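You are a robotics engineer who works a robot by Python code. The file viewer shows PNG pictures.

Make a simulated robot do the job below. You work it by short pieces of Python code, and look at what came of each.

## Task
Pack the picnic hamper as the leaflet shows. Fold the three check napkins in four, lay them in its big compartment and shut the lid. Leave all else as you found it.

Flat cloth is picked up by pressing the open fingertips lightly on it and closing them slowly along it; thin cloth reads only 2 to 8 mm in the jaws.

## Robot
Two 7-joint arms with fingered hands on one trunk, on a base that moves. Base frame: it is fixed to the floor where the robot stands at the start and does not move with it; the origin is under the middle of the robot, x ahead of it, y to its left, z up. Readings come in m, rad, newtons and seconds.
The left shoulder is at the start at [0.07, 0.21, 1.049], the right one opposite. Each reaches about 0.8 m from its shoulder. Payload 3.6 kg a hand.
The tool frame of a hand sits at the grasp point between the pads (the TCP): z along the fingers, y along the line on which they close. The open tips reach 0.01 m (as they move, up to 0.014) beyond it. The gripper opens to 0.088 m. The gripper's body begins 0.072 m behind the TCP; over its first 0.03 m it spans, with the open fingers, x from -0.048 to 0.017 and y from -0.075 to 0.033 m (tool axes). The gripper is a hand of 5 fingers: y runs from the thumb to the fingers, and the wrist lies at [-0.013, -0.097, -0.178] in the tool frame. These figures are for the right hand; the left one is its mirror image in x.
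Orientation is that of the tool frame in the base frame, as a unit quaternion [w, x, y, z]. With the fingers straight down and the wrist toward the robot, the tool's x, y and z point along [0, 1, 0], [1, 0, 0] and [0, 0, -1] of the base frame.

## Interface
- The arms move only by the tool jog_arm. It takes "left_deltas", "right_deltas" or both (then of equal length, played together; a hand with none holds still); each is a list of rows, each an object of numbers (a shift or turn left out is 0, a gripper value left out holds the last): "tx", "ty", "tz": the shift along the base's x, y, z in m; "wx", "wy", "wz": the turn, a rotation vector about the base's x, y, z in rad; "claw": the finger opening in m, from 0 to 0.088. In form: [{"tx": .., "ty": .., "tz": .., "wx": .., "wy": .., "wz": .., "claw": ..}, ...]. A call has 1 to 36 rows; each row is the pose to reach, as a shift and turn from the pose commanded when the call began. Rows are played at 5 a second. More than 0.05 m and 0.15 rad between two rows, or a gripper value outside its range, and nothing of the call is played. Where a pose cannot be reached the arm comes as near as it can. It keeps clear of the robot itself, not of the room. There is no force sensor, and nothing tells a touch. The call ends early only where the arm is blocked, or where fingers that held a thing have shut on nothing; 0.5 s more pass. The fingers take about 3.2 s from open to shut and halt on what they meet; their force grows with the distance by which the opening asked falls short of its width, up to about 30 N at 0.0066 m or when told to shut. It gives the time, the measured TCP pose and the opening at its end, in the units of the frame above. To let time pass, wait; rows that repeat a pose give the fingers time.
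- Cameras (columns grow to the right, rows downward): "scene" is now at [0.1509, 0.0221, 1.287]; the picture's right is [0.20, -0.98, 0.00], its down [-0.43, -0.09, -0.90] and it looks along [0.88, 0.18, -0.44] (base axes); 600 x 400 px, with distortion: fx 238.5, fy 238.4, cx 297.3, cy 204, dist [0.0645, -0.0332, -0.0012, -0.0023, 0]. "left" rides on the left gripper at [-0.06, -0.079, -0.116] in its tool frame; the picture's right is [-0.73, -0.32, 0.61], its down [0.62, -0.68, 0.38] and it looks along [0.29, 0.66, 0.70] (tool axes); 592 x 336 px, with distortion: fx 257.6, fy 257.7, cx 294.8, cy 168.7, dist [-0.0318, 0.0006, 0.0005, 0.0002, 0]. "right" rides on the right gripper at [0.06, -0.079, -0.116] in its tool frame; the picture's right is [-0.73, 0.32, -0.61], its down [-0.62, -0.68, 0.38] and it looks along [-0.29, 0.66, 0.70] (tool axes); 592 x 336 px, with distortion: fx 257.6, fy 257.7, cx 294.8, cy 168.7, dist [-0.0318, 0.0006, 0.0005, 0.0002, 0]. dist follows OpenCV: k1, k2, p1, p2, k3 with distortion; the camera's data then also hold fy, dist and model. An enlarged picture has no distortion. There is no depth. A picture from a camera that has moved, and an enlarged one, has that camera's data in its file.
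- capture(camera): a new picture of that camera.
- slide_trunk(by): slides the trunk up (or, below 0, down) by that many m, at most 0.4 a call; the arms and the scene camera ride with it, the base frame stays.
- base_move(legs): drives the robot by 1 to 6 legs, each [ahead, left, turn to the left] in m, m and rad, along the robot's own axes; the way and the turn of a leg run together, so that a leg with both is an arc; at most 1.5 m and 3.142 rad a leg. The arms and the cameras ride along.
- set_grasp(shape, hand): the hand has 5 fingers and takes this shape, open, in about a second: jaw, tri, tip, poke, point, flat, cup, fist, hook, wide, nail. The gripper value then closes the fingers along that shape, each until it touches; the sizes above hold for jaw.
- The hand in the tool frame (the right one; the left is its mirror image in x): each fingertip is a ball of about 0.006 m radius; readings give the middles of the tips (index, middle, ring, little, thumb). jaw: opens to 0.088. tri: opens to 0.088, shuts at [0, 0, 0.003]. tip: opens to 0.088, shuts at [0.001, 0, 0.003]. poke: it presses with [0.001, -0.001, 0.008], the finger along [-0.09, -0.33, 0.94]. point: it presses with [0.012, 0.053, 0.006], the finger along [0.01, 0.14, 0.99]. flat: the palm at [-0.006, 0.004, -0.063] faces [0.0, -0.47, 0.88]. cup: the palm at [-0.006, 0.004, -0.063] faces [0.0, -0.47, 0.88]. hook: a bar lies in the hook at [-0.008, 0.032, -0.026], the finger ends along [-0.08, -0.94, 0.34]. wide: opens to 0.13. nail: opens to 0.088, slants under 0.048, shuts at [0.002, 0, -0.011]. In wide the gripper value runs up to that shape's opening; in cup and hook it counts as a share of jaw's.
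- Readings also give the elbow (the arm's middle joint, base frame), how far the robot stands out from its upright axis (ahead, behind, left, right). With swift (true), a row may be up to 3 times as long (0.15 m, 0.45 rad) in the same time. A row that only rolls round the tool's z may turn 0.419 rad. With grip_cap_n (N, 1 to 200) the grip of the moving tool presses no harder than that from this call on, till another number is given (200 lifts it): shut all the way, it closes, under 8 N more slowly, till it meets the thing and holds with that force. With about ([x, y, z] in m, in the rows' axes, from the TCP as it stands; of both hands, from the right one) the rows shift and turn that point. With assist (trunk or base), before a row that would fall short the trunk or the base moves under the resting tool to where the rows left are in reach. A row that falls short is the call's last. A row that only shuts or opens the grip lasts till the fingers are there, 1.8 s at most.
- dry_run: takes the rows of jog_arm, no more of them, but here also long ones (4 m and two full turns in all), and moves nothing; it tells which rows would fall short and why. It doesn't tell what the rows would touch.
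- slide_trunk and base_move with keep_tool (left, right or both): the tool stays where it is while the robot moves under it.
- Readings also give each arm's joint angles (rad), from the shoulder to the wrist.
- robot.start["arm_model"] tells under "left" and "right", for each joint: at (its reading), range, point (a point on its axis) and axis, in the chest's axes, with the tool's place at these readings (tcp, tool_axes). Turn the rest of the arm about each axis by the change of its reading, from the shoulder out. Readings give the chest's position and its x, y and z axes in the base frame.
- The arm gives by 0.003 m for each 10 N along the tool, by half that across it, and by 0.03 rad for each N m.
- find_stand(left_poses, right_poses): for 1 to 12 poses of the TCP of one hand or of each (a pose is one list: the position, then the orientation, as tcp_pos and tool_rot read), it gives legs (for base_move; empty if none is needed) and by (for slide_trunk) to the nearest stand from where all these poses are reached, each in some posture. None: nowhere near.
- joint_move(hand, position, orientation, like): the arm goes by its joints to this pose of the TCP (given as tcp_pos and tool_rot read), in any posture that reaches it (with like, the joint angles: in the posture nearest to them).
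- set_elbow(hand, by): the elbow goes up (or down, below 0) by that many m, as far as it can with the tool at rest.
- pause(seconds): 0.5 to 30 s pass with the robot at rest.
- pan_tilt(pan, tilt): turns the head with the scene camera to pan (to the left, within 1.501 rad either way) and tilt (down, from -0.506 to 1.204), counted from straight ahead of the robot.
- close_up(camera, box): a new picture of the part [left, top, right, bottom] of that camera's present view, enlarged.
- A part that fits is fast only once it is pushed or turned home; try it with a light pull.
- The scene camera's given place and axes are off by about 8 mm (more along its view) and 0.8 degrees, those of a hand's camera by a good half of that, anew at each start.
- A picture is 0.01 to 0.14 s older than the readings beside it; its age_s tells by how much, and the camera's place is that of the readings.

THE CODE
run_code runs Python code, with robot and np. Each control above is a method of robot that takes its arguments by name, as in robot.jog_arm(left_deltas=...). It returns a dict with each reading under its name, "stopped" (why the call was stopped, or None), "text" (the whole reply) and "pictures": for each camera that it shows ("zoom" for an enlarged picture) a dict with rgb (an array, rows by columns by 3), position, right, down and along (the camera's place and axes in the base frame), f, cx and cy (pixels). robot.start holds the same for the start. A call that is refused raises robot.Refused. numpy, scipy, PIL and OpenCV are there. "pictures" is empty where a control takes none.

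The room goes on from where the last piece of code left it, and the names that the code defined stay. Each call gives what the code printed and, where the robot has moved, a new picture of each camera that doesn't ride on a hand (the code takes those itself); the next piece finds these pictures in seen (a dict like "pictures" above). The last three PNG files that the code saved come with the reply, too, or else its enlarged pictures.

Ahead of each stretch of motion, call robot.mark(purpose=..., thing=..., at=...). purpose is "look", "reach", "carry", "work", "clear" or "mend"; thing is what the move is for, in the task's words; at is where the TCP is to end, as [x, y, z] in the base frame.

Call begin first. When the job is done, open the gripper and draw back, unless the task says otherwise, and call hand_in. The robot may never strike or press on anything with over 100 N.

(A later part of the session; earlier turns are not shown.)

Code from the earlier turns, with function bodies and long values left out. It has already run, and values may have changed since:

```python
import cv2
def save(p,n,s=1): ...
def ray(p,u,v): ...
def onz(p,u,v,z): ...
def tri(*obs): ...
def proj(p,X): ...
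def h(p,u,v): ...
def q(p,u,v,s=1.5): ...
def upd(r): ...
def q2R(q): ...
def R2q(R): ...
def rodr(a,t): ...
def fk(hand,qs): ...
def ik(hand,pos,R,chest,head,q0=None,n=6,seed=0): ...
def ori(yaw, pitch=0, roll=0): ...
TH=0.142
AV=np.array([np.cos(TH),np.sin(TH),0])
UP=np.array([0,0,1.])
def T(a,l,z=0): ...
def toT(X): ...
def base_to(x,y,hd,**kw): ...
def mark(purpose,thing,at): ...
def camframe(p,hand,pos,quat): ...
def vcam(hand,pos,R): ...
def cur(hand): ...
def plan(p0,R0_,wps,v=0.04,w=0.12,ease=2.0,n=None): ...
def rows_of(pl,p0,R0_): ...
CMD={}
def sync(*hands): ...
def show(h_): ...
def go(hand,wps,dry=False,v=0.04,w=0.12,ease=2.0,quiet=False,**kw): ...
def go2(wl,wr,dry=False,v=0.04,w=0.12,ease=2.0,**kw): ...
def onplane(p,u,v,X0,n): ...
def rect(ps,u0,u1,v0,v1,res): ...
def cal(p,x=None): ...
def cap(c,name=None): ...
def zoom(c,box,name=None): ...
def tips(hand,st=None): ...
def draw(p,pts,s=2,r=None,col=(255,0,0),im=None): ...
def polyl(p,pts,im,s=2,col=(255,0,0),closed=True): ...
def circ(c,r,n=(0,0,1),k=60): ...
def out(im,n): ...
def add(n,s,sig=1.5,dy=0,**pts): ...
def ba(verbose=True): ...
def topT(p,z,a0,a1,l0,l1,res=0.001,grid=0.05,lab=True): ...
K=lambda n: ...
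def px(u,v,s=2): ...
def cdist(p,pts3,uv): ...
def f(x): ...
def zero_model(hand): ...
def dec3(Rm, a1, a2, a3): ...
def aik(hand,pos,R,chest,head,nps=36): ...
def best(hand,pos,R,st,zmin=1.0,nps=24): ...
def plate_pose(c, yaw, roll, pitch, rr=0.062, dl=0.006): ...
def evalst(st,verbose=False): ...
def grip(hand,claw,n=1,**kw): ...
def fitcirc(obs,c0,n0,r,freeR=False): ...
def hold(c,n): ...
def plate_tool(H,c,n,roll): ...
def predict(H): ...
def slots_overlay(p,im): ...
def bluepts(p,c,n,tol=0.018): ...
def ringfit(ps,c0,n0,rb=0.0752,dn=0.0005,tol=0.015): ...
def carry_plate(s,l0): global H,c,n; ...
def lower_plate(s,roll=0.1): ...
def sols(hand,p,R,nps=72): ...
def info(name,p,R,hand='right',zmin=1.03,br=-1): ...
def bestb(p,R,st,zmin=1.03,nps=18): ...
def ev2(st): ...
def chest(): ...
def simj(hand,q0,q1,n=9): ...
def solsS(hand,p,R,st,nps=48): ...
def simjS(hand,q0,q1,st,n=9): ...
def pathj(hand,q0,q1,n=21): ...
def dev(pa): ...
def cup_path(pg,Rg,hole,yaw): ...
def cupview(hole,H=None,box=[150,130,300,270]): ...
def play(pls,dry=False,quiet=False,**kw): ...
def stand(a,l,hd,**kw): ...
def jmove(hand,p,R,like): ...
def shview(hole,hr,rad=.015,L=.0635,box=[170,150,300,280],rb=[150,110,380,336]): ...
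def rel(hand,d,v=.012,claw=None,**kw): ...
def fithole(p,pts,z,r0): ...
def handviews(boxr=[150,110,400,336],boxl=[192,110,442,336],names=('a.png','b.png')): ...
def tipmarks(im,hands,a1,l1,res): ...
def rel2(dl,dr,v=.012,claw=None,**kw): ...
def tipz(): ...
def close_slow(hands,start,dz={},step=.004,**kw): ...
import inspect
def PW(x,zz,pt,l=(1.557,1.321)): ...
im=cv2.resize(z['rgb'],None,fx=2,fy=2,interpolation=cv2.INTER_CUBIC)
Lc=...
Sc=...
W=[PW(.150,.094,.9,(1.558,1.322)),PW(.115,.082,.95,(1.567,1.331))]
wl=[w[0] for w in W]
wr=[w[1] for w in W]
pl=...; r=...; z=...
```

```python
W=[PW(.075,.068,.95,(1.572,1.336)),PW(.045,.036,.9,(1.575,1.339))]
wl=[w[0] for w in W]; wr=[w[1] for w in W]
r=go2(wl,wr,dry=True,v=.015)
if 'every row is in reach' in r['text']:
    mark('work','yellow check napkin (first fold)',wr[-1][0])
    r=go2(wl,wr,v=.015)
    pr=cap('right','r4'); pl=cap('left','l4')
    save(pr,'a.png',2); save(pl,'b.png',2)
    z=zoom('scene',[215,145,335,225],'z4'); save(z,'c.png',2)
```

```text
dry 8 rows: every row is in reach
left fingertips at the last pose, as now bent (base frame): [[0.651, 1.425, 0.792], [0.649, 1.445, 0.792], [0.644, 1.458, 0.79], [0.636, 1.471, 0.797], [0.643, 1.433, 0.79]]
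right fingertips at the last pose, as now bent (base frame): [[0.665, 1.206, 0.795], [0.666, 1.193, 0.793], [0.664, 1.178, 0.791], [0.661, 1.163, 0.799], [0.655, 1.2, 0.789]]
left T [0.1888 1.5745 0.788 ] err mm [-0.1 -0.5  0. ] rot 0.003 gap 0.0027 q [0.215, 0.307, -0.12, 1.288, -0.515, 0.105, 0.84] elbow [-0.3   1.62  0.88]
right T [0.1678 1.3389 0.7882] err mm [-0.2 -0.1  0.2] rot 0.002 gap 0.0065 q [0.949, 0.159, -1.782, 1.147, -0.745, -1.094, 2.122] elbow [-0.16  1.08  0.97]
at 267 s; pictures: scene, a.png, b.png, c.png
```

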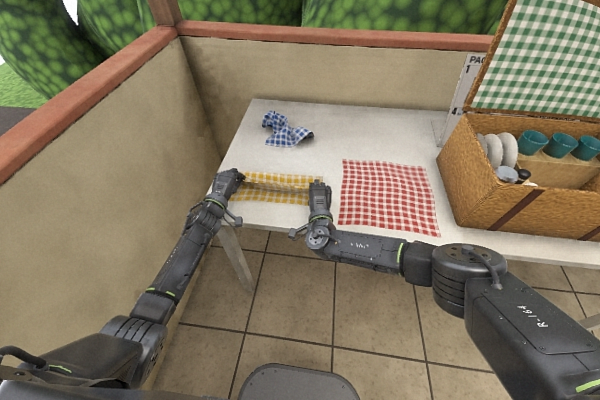

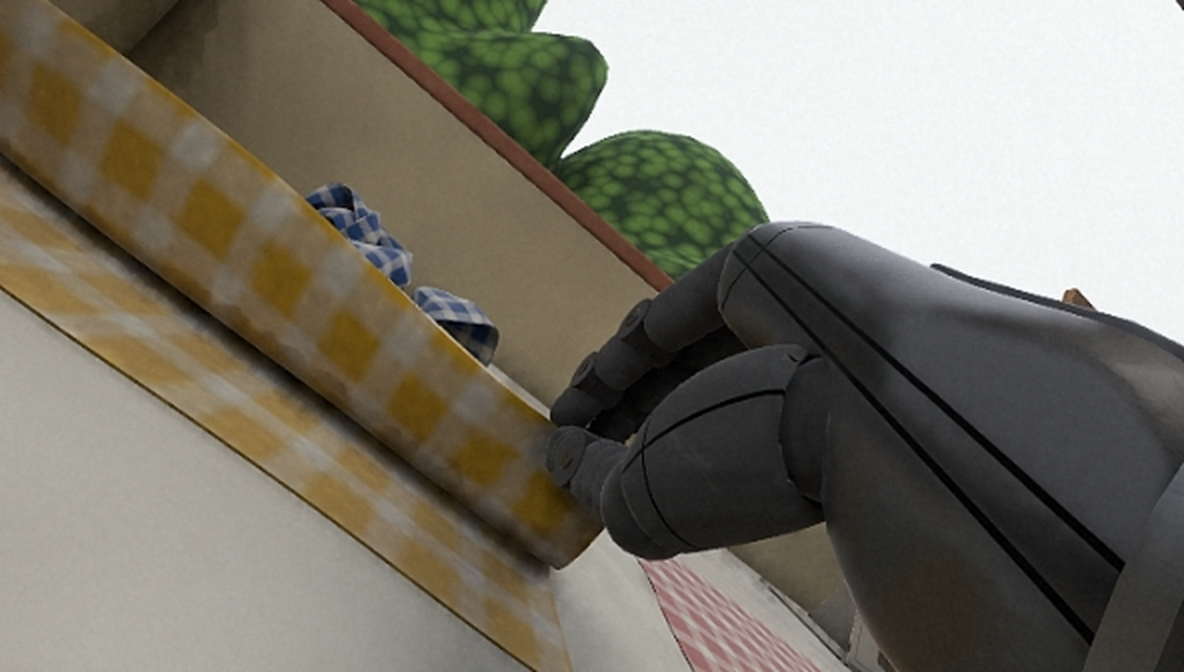

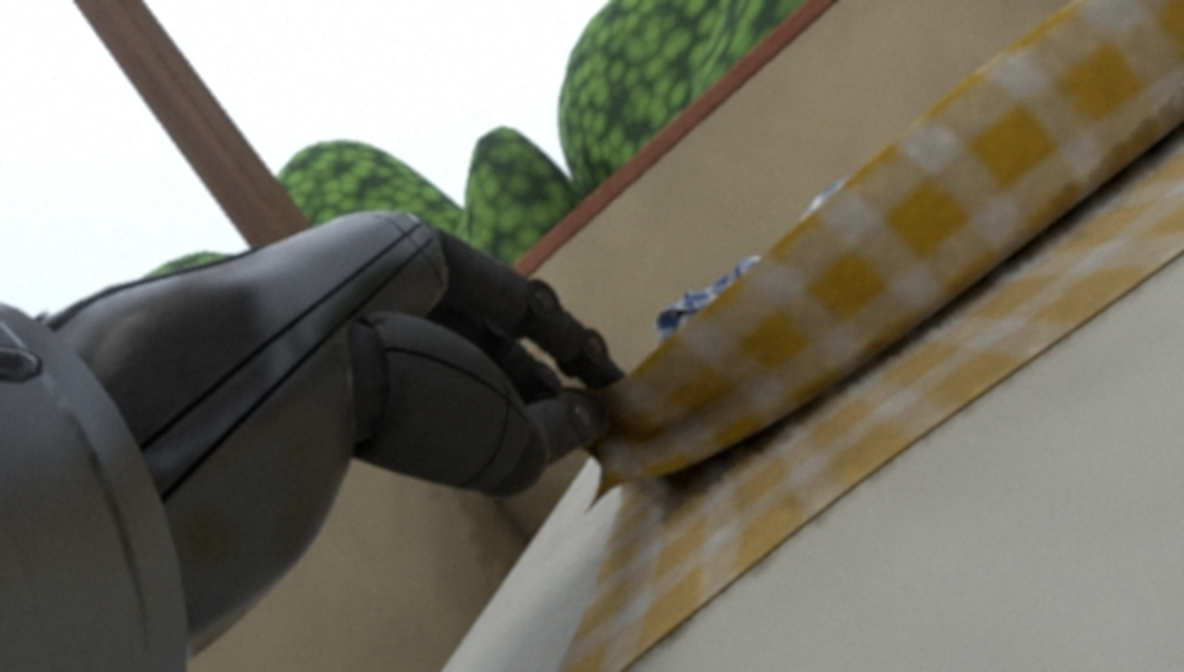

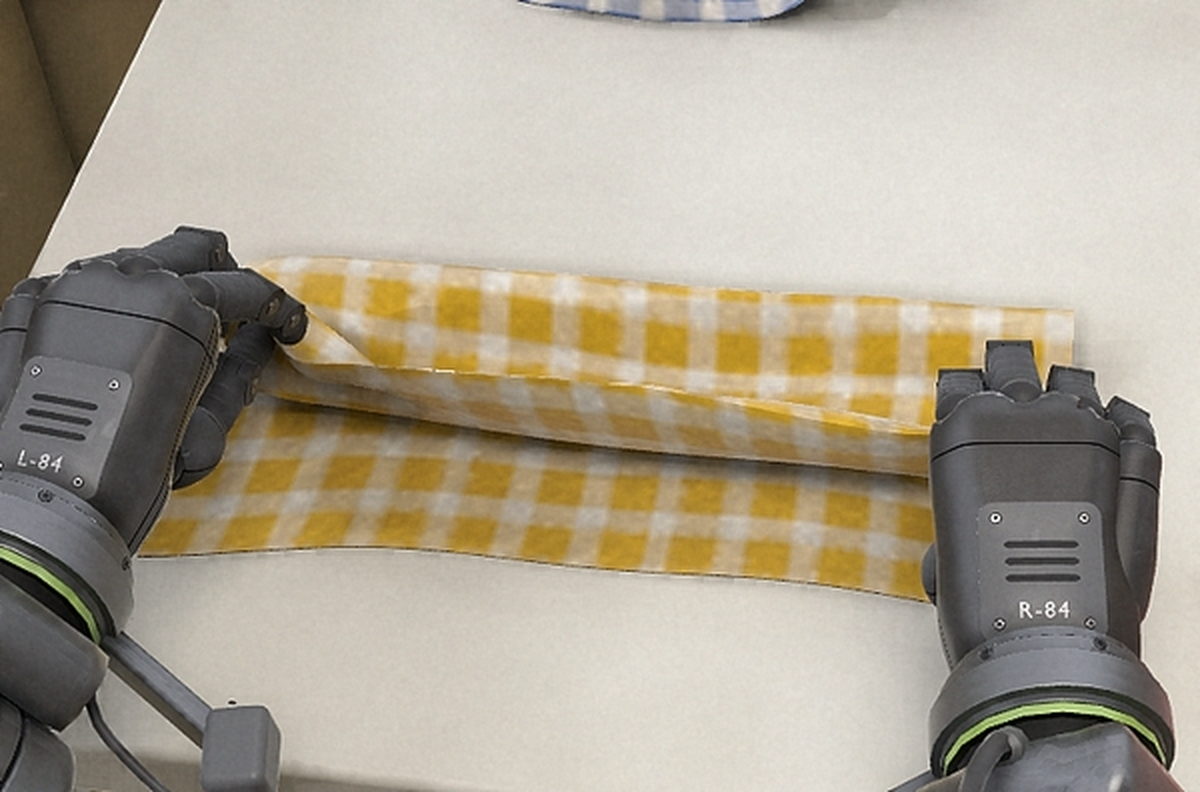

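```python
for nm,u,v,zz in [('farloopL',290,258,.762),('farloopM',650,286,.762),('farloopR',1073,310,.762),('kink M',600,445,.762),('near edge L',140,556,.753),('near edge M',600,567,.753),('near edge R',928,601,.753),('crest',600,378,.79)]:
    print(nm,np.round(toT(onz(z,*px(u,v),zz)),3))
```

```text
farloopL [0.259 1.585 0.762]
farloopM [0.258 1.457 0.762]
farloopR [0.262 1.31  0.762]
kink M [0.184 1.462 0.762]
near edge L [0.129 1.604 0.753]
near edge M [0.14  1.455 0.753]
near edge R [0.138 1.349 0.753]
crest [0.188 1.46  0.79 ]
at 267 s; pictures: none, as the robot has not moved
```

```python
aL,aR=0.142,0.128
LL=(1.575,1.339)
W=[PW(.085,.088,.9,LL),PW(.125,.112,.9,LL),PW(.162,.094,.9,LL)]
W2=[PW(.118,.078,.85,LL),PW(.085,.045,.65,LL),PW(.06,.019,.45,LL)]
wl=[w[0] for w in W+W2]; wr=[w[1] for w in W+W2]
r=go2(wl,wr,dry=True,v=.018)
```

```text
dry 19 rows: every row is in reach
left fingertips at the last pose, as now bent (base frame): [[0.665, 1.426, 0.771], [0.663, 1.446, 0.772], [0.657, 1.46, 0.772], [0.654, 1.473, 0.781], [0.657, 1.435, 0.773]]
right fingertips at the last pose, as now bent (base frame): [[0.687, 1.209, 0.773], [0.687, 1.196, 0.772], [0.685, 1.181, 0.773], [0.686, 1.167, 0.783], [0.675, 1.203, 0.772]]
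at 267 s; pictures: scene
```

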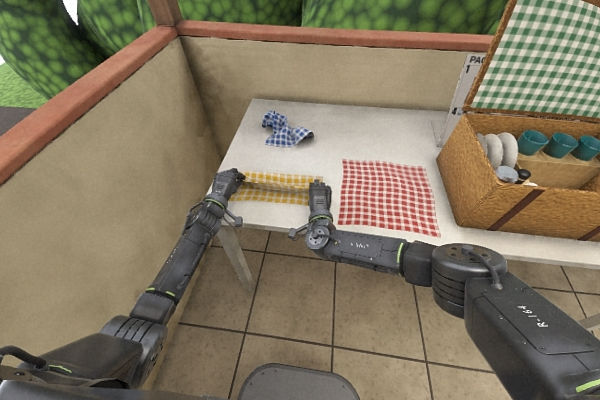

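```python
mark('mend','yellow check napkin (set the fold line in the middle)',W[-1][1][0])
r=go2([w[0] for w in W],[w[1] for w in W],v=.022)
z5=zoom('scene',[215,135,335,215],'z5'); save(z5,'a.png',2)
mark('work','yellow check napkin (first fold)',W2[-1][1][0])
if r['ok']: r=go2([w[0] for w in W2],[w[1] for w in W2],v=.016)
pr=cap('right','r6'); pl=cap('left','l6')
save(pr,'b.png',2)
z=zoom('scene',[215,145,335,225],'z6'); save(z,'c.png',2)
```

```text
left T [0.3043 1.5747 0.8463] err mm [ 0.4 -0.3  0.3] rot 0.003 gap 0.0027 q [0.677, 0.286, -0.267, 0.806, -0.456, 0.157, 0.84] elbow [-0.18  1.6   0.95]
right T [0.2911 1.3396 0.8449] err mm [ 1.   0.7 -1.1] rot 0.002 gap 0.0065 q [1.087, -0.147, -1.73, 0.422, -0.808, -0.653, 2.368] elbow [-0.14  1.18  1.02]
left T [0.2012 1.5748 0.7716] err mm [-0.8 -0.3  0.6] rot 0.004 gap 0.0027 q [0.675, 0.74, -0.995, 1.314, 0.077, -0.398, 1.042] elbow [-0.22  1.71  0.98]
right T [0.1883 1.339  0.7714] err mm [0.3 0.1 0.4] rot 0.003 gap 0.0065 q [1.047, 0.147, -1.651, 1.115, -0.093, -0.845, 1.637] elbow [-0.14  1.09  1.  ]
at 274 s; pictures: scene, a.png, b.png, c.png
```

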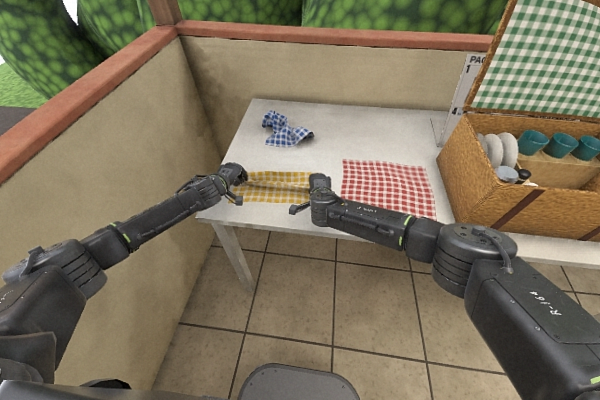

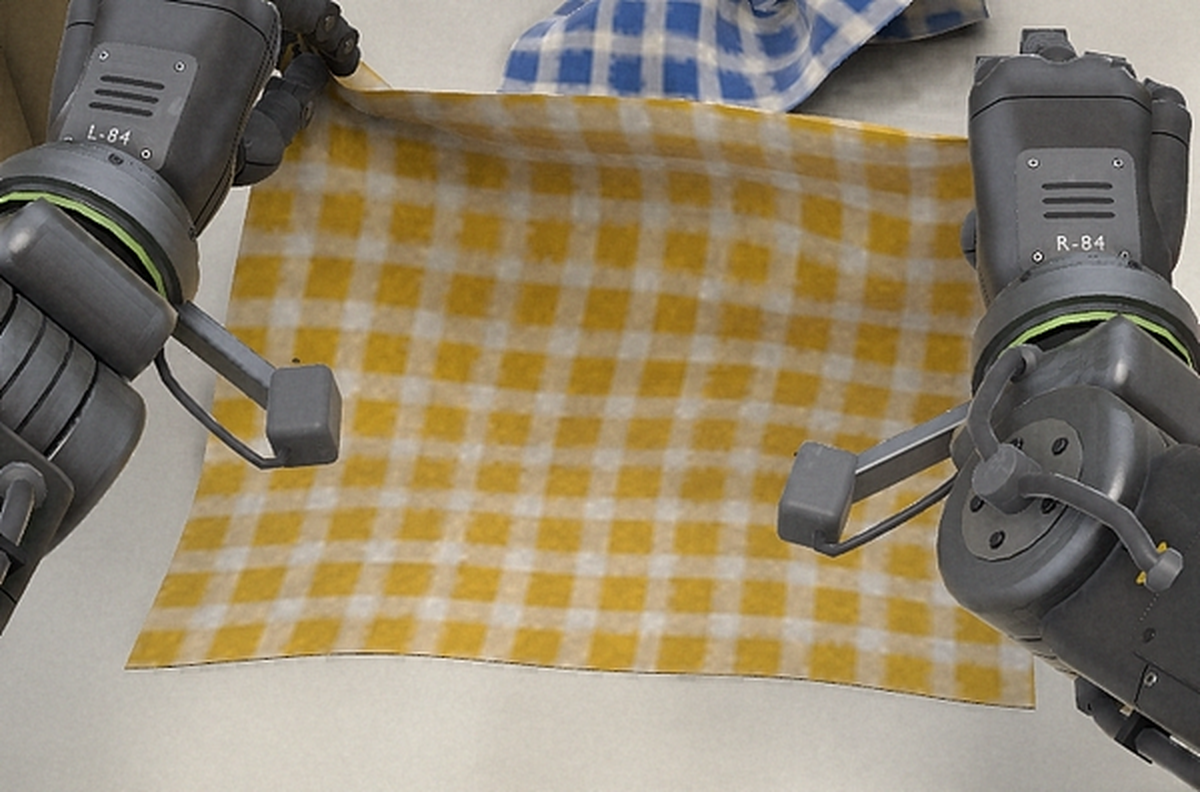

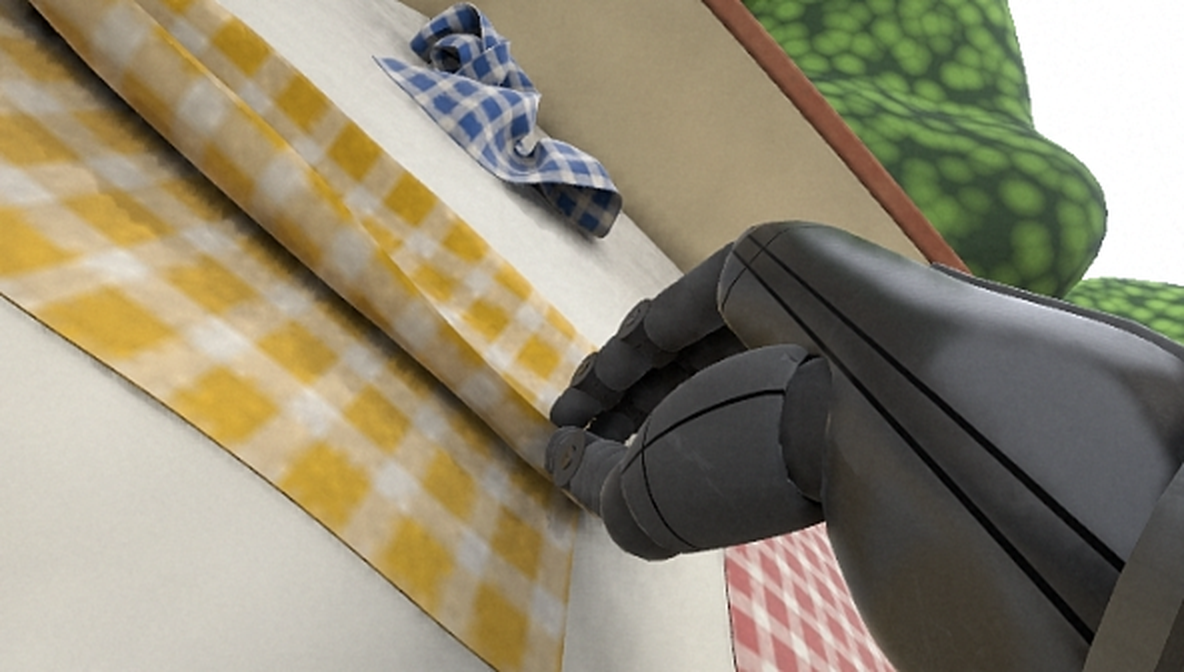

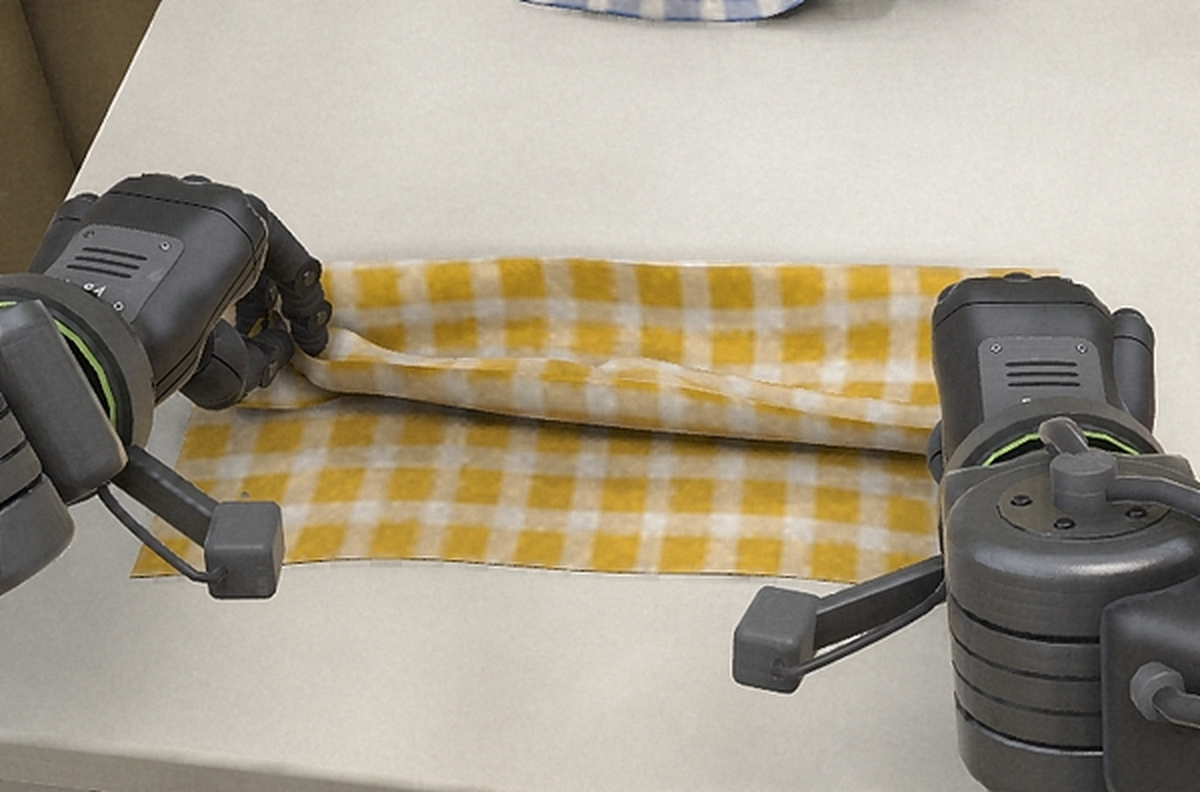

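```python
mark('clear','yellow check napkin',cur('right')[0])
r=play({h:[(CMD[h][0]+0.001*UP,CMD[h][1],.028)]*4 for h in('left','right')})
pr=cap('right','r7'); pl=cap('left','l7')
save(pr,'a.png',2); save(pl,'b.png',2)
z=zoom('scene',[215,145,335,225],'z7'); save(z,'c.png',2)
```

```text
left T [0.2022 1.5752 0.7722] err mm [0.1 0.3 0.2] rot 0.005 gap 0.0292 q [0.681, 0.74, -0.998, 1.309, 0.082, -0.398, 1.038] elbow [-0.22  1.71  0.98]
right T [0.1876 1.339  0.7721] err mm [-0.4 -0.   0.1] rot 0.003 gap 0.0279 q [1.049, 0.15, -1.649, 1.122, -0.091, -0.848, 1.635] elbow [-0.14  1.09  1.  ]
at 275 s; pictures: scene, a.png, b.png, c.png
```

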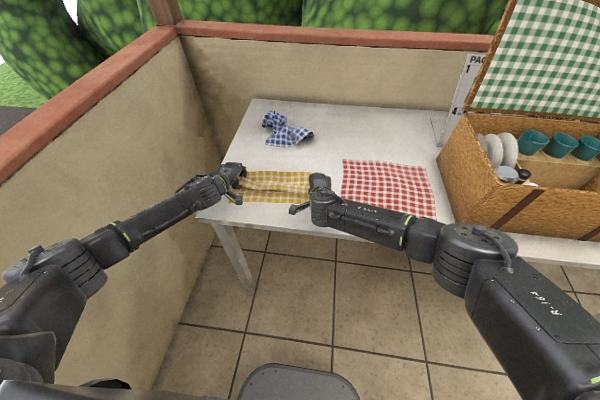

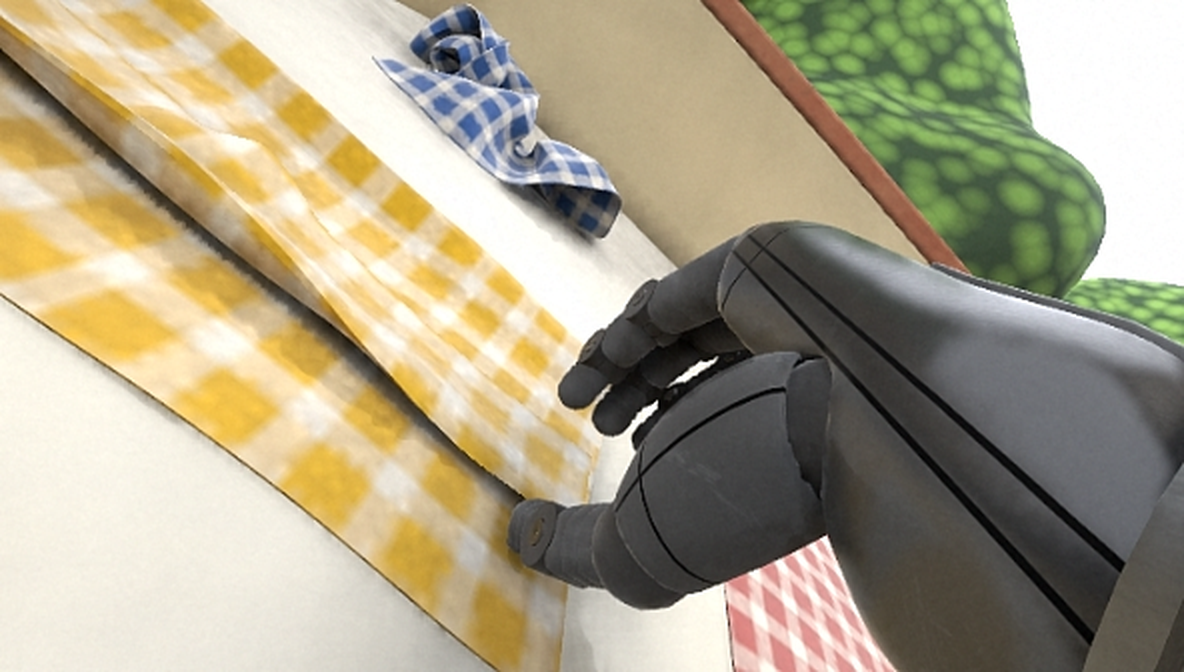

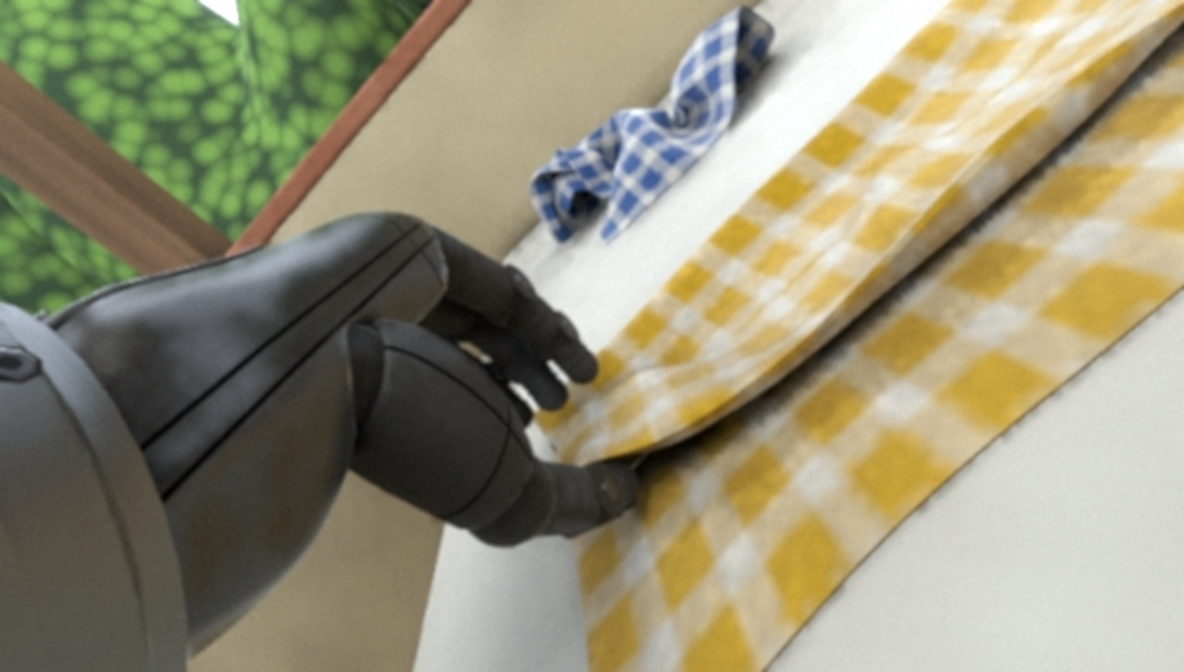

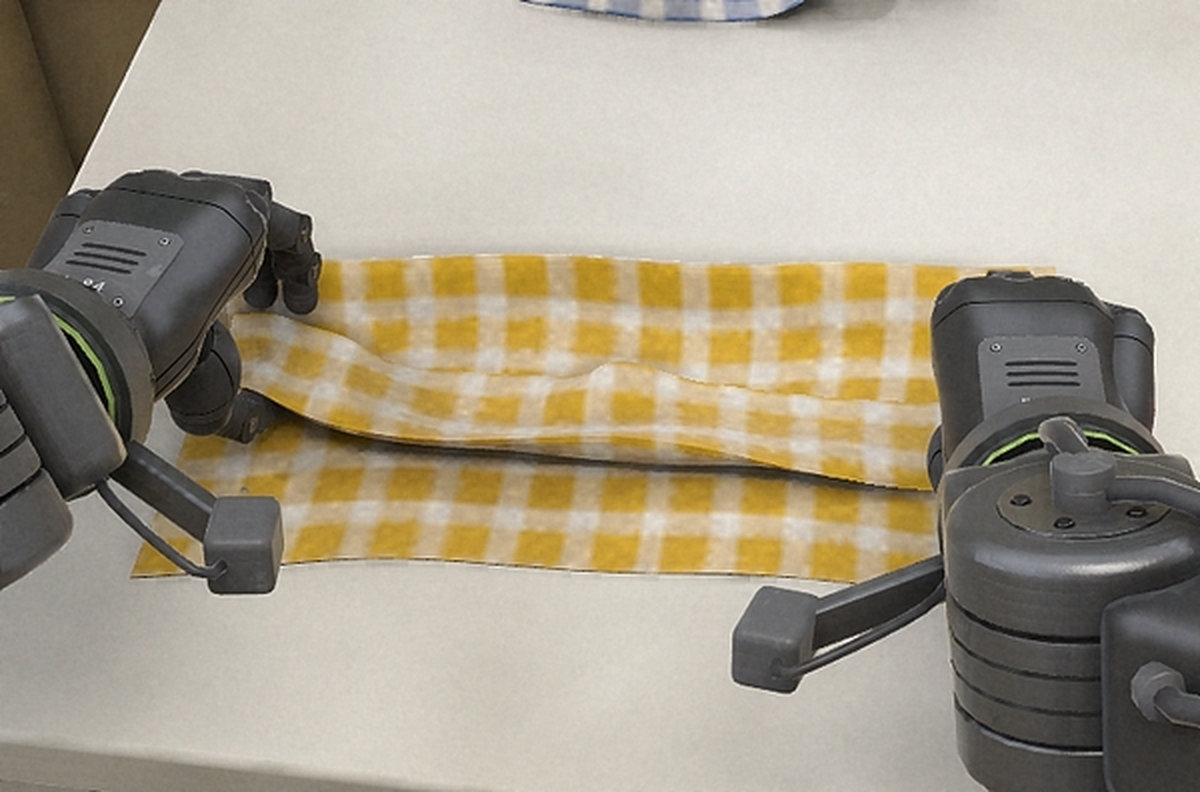

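```python
zr=zoom('right',[170,110,370,300],'zr7'); zl=zoom('left',[230,120,430,300],'zl7')
save(zr,'a.png',2); save(zl,'b.png',2)
im=topT(z,.757,0.10,0.32,1.26,1.64,res=.0004,grid=.025); out(tipmarks(im,['left','right'],.32,1.64,.0004),'c.png')
print([np.round(toT(t),3) for t in tips('left')]);print([np.round(toT(t),3) for t in tips('right')])
```

```text
[array([0.22 , 1.568, 0.778]), array([0.222, 1.581, 0.777]), array([0.223, 1.596, 0.781]), array([0.221, 1.608, 0.792]), array([0.184, 1.578, 0.761])]
[array([0.206, 1.347, 0.778]), array([0.208, 1.332, 0.778]), array([0.208, 1.318, 0.781]), array([0.207, 1.306, 0.791]), array([0.17 , 1.337, 0.76 ])]
at 275 s; pictures: a.png, b.png, c.png
```

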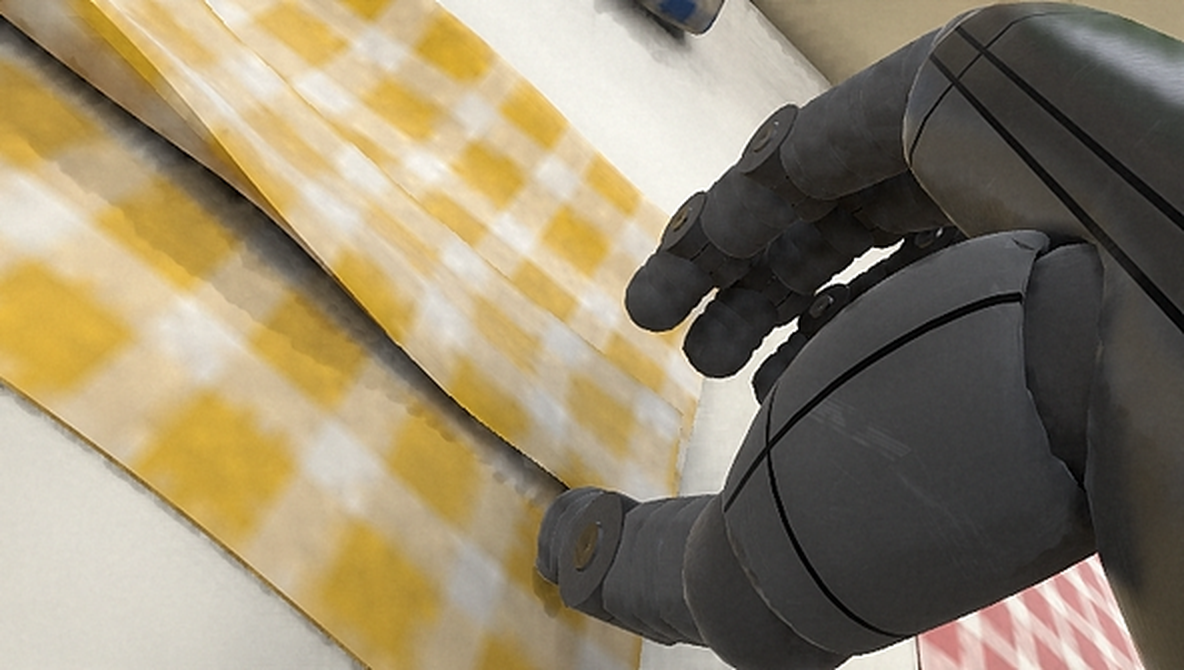

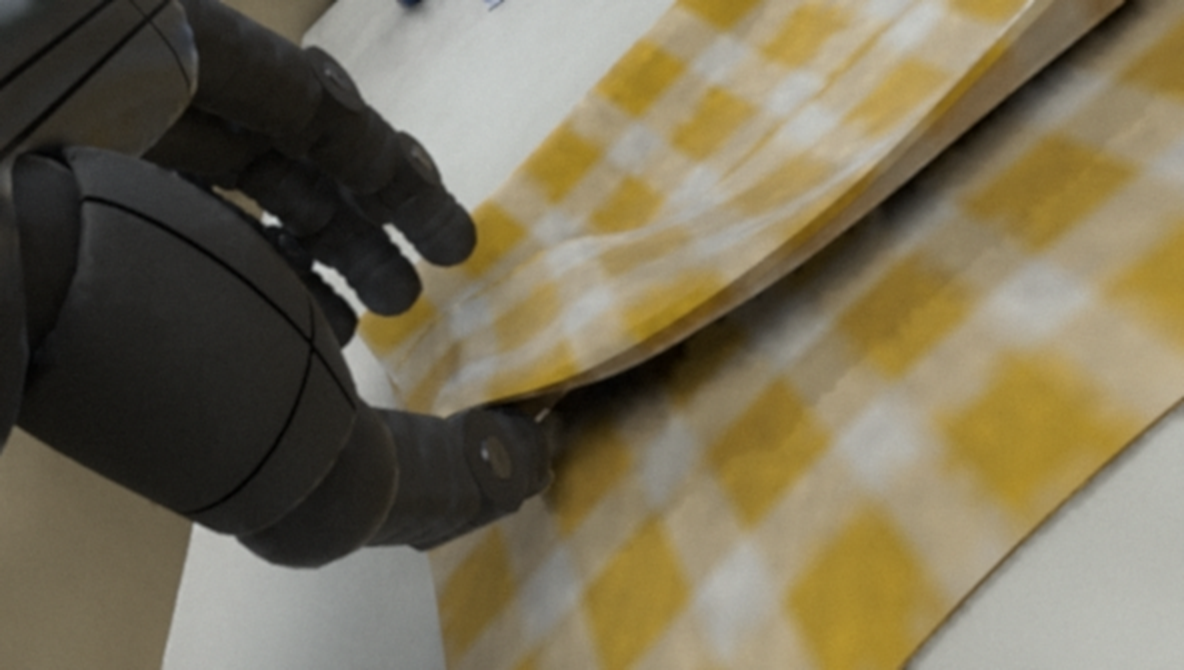

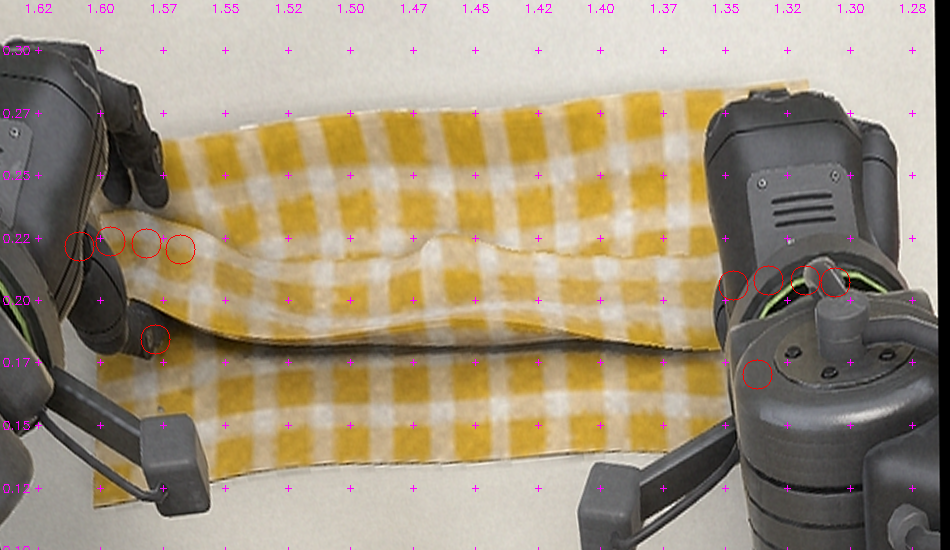

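```python
def thumb_wp(h,pts):
    p0,R_=CMD[h][0],CMD[h][1]; t0=tips(h)[4]
    return [(p0+(T(*q)-t0),R_) for q in pts]
wl=thumb_wp('left',[(0.178,1.578,0.772),(0.205,1.578,0.782),(0.226,1.578,0.772),(0.226,1.578,0.7597)])
wr=thumb_wp('right',[(0.170,1.337,0.771),(0.192,1.337,0.779),(0.210,1.337,0.771),(0.210,1.337,0.7597)])
mark('reach','yellow check napkin (turned-back hem)',wr[-1][0])
r=go2(wl,wr,v=.015)
print([np.round(toT(tips(h)[4]),4) for h in('left','right')])
zr=zoom('right',[170,130,370,330],'zr8'); zl=zoom('left',[230,130,430,330],'zl8')
save(zr,'a.png',1); save(zl,'b.png',1)
```

```text
left T [0.2432 1.5753 0.7711] err mm [-0.5  0.2  0.6] rot 0.005 gap 0.0292 q [0.812, 0.632, -1.073, 1.059, 0.206, -0.295, 0.935] elbow [-0.19  1.69  0.99]
right T [0.2273 1.3391 0.7717] err mm [-0.4  0.1  0. ] rot 0.003 gap 0.0279 q [1.061, 0.037, -1.611, 0.843, -0.065, -0.677, 1.593] elbow [-0.13  1.12  1.01]
[array([0.2263, 1.577 , 0.7605]), array([0.2105, 1.3375, 0.7609])]
at 277 s; pictures: scene, a.png, b.png
```

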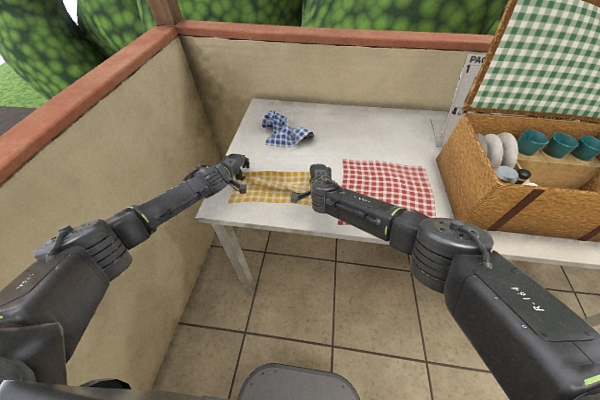

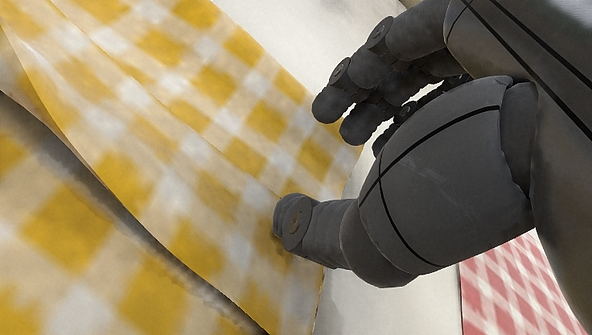

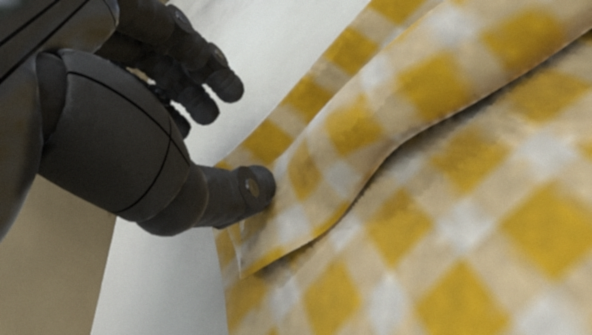

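```python
mark('work','yellow check napkin (brush the hem out)',CMD['right'][0]-0.08*AV)
r=rel2(-0.045*AV,-0.04*AV,v=.01)
print([np.round(toT(tips(h)[4]),4) for h in('left','right')])
pr=cap('right','r9'); pl=cap('left','l9')
save(pr,'a.png',1); save(pl,'b.png',1)
z=zoom('scene',[215,145,335,225],'z9'); im=topT(z,.757,0.08,0.32,1.26,1.64,res=.0004,grid=.025); out(tipmarks(im,['left','right'],.32,1.64,.0004),'c.png')
```

```text
left T [0.1985 1.5759 0.7713] err mm [-0.2  0.7  0.8] rot 0.005 gap 0.0299 q [0.648, 0.737, -0.953, 1.323, 0.093, -0.401, 0.998] elbow [-0.23  1.71  0.97]
right T [0.1875 1.3393 0.772 ] err mm [-0.2  0.4  0.3] rot 0.003 gap 0.0292 q [1.037, 0.148, -1.632, 1.119, -0.099, -0.846, 1.623] elbow [-0.14  1.09  1.  ]
[array([0.1808, 1.5781, 0.76  ]), array([0.1698, 1.3381, 0.7603])]
at 279 s; pictures: scene, a.png, b.png, c.png
```

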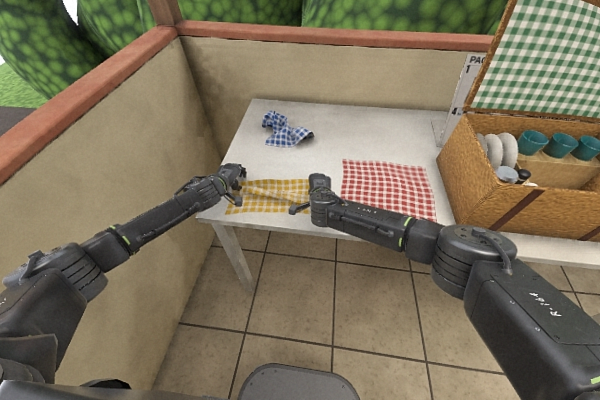

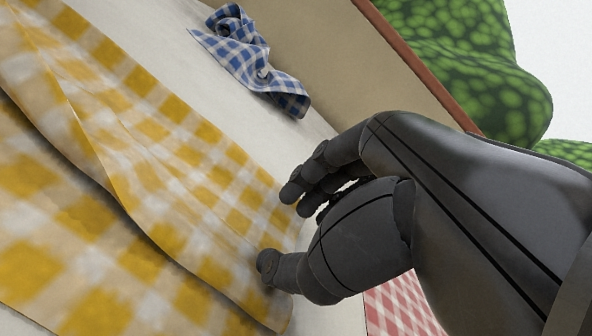

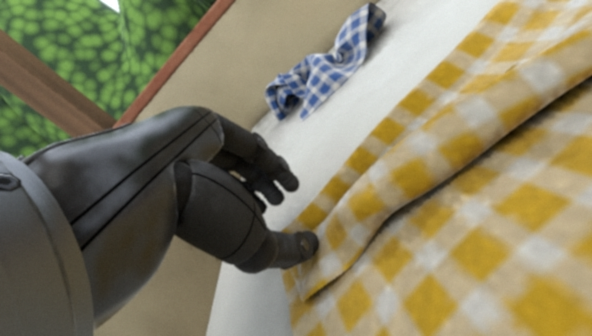

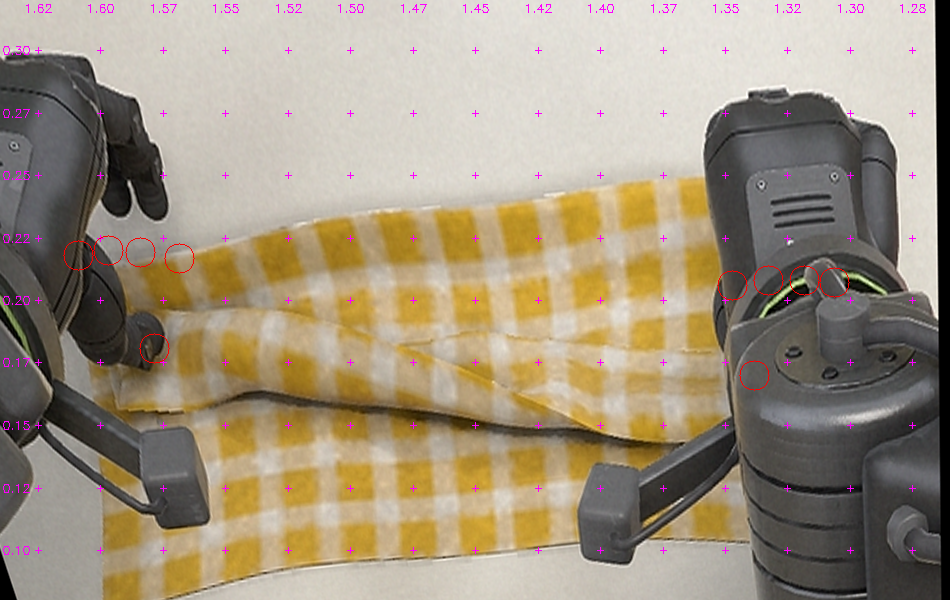

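```python
zr=zoom('right',[0,40,200,260],'zr9'); zr2=zoom('right',[130,200,330,336],'zr9b'); 
save(zr,'a.png',2); save(zr2,'b.png',2)
zb=zoom('right',[175,0,325,130],'zb9'); save(zb,'c.png',2)
```

```text
at 279 s; pictures: a.png, b.png, c.png
```

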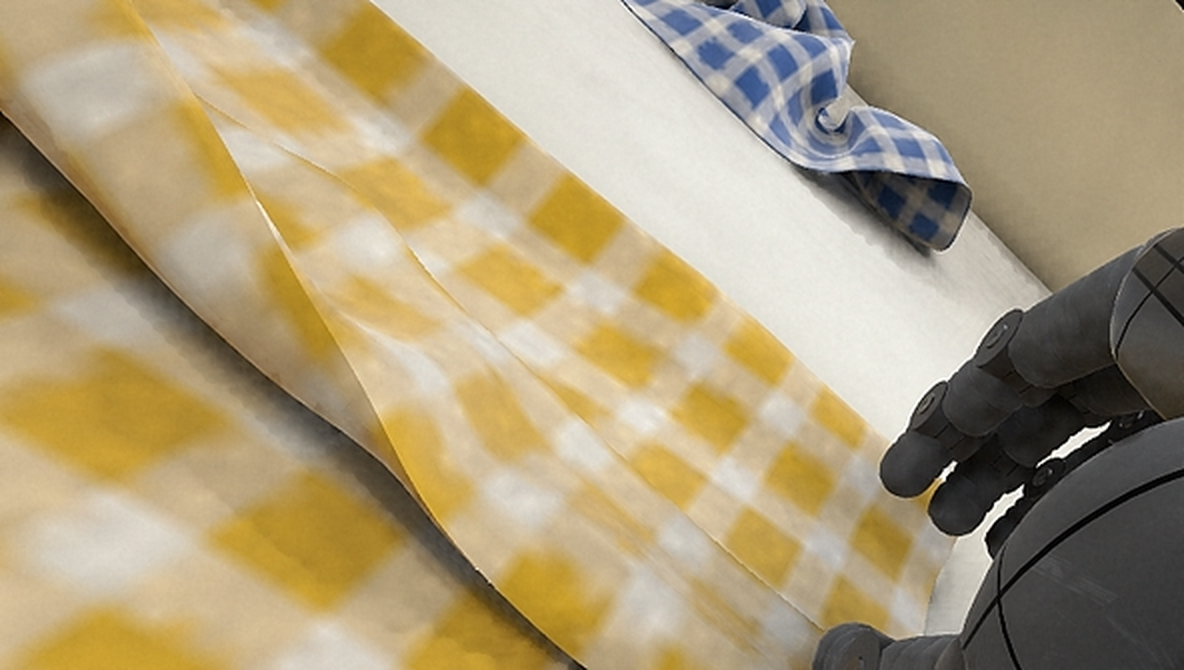

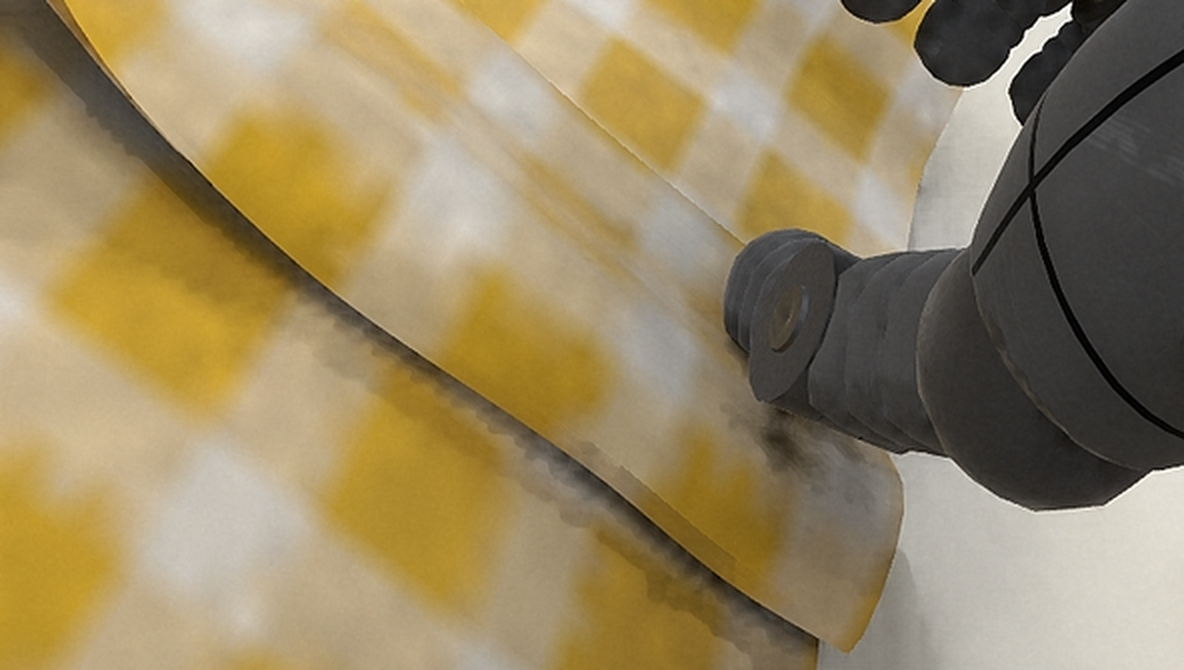

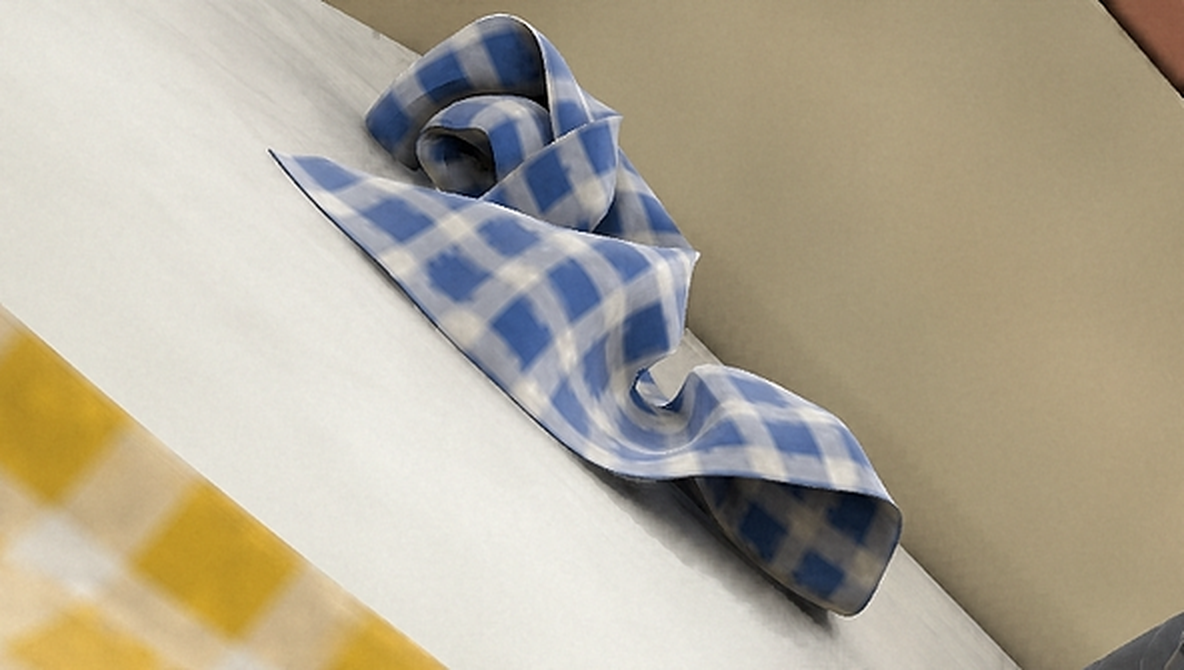

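```python
pL,pR=CMD['left'][0],CMD['right'][0]
RL=ori(TH+.03); RR=ori(TH+1.45)
wl=[(pL+.022*UP,CMD['left'][1],.045),(T(0.125,1.572,0.80),RL),(T(0.118,1.572,0.785),RL)]
wr=[(pR+.022*UP,CMD['right'][1],.045),(T(0.125,1.345,0.80),RR),(T(0.118,1.345,0.785),RR)]
r=go2(wl+[(T(0.118,1.572,0.758),RL),(T(0.14,1.57,1.02),ori(TH,.6))],wr+[(T(0.118,1.345,0.758),RR),(T(0.14,1.34,1.05),ori(TH+1.0,.5))],dry=True)
for nm,h,p_,R_ in [('L','left',T(0.118,1.572,0.758),RL),('R','right',T(0.118,1.345,0.758),RR)]:
    try: info(nm,p_,R_,h,zmin=0.8)
    except Exception as e: print(e)
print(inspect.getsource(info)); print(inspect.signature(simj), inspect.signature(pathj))
```

```text
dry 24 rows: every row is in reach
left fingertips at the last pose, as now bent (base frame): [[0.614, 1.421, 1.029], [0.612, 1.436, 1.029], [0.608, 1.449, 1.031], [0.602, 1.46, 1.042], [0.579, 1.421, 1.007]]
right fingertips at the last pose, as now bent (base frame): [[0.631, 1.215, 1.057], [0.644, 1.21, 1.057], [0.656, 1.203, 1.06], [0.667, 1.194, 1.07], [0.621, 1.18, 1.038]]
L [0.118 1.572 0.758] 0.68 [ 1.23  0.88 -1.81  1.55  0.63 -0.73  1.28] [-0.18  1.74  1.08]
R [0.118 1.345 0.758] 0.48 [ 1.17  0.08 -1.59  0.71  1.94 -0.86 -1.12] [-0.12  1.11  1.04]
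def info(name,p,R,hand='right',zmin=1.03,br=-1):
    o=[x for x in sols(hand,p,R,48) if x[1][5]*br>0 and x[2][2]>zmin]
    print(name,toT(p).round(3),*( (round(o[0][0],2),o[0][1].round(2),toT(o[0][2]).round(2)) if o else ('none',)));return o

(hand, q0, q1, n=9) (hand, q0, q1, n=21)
at 279 s; pictures: scene
```

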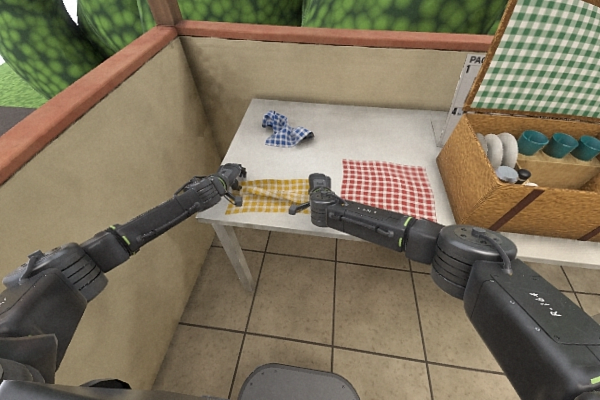

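```python
mark('mend','yellow check napkin (near edge)',T(0.118,1.345,0.76))
r=go2(wl,wr,v=.025,w=.13)
pr=cap('right','r10'); pl=cap('left','l10')
save(pr,'a.png',2); save(pl,'b.png',2)
z=zoom('scene',[205,150,345,243],'z10'); im=topT(z,.753,0.03,0.29,1.26,1.64,res=.0004,grid=.025); out(tipmarks(im,['left','right'],.29,1.64,.0004),'c.png')
```

```text
left T [0.1178 1.5722 0.7849] err mm [-0.2  0.1 -0.1] rot 0.003 gap 0.0452 q [0.829, 0.883, -1.154, 1.623, 0.595, -0.967, 0.934] elbow [-0.22  1.75  1.02]
right T [0.1184 1.345  0.7852] err mm [0.4 0.  0.2] rot 0.002 gap 0.0449 q [1.532, 0.0, -2.435, 0.853, -0.099, 0.628, 1.698] elbow [-0.09  1.12  1.12]
at 283 s; pictures: scene, a.png, b.png, c.png
```

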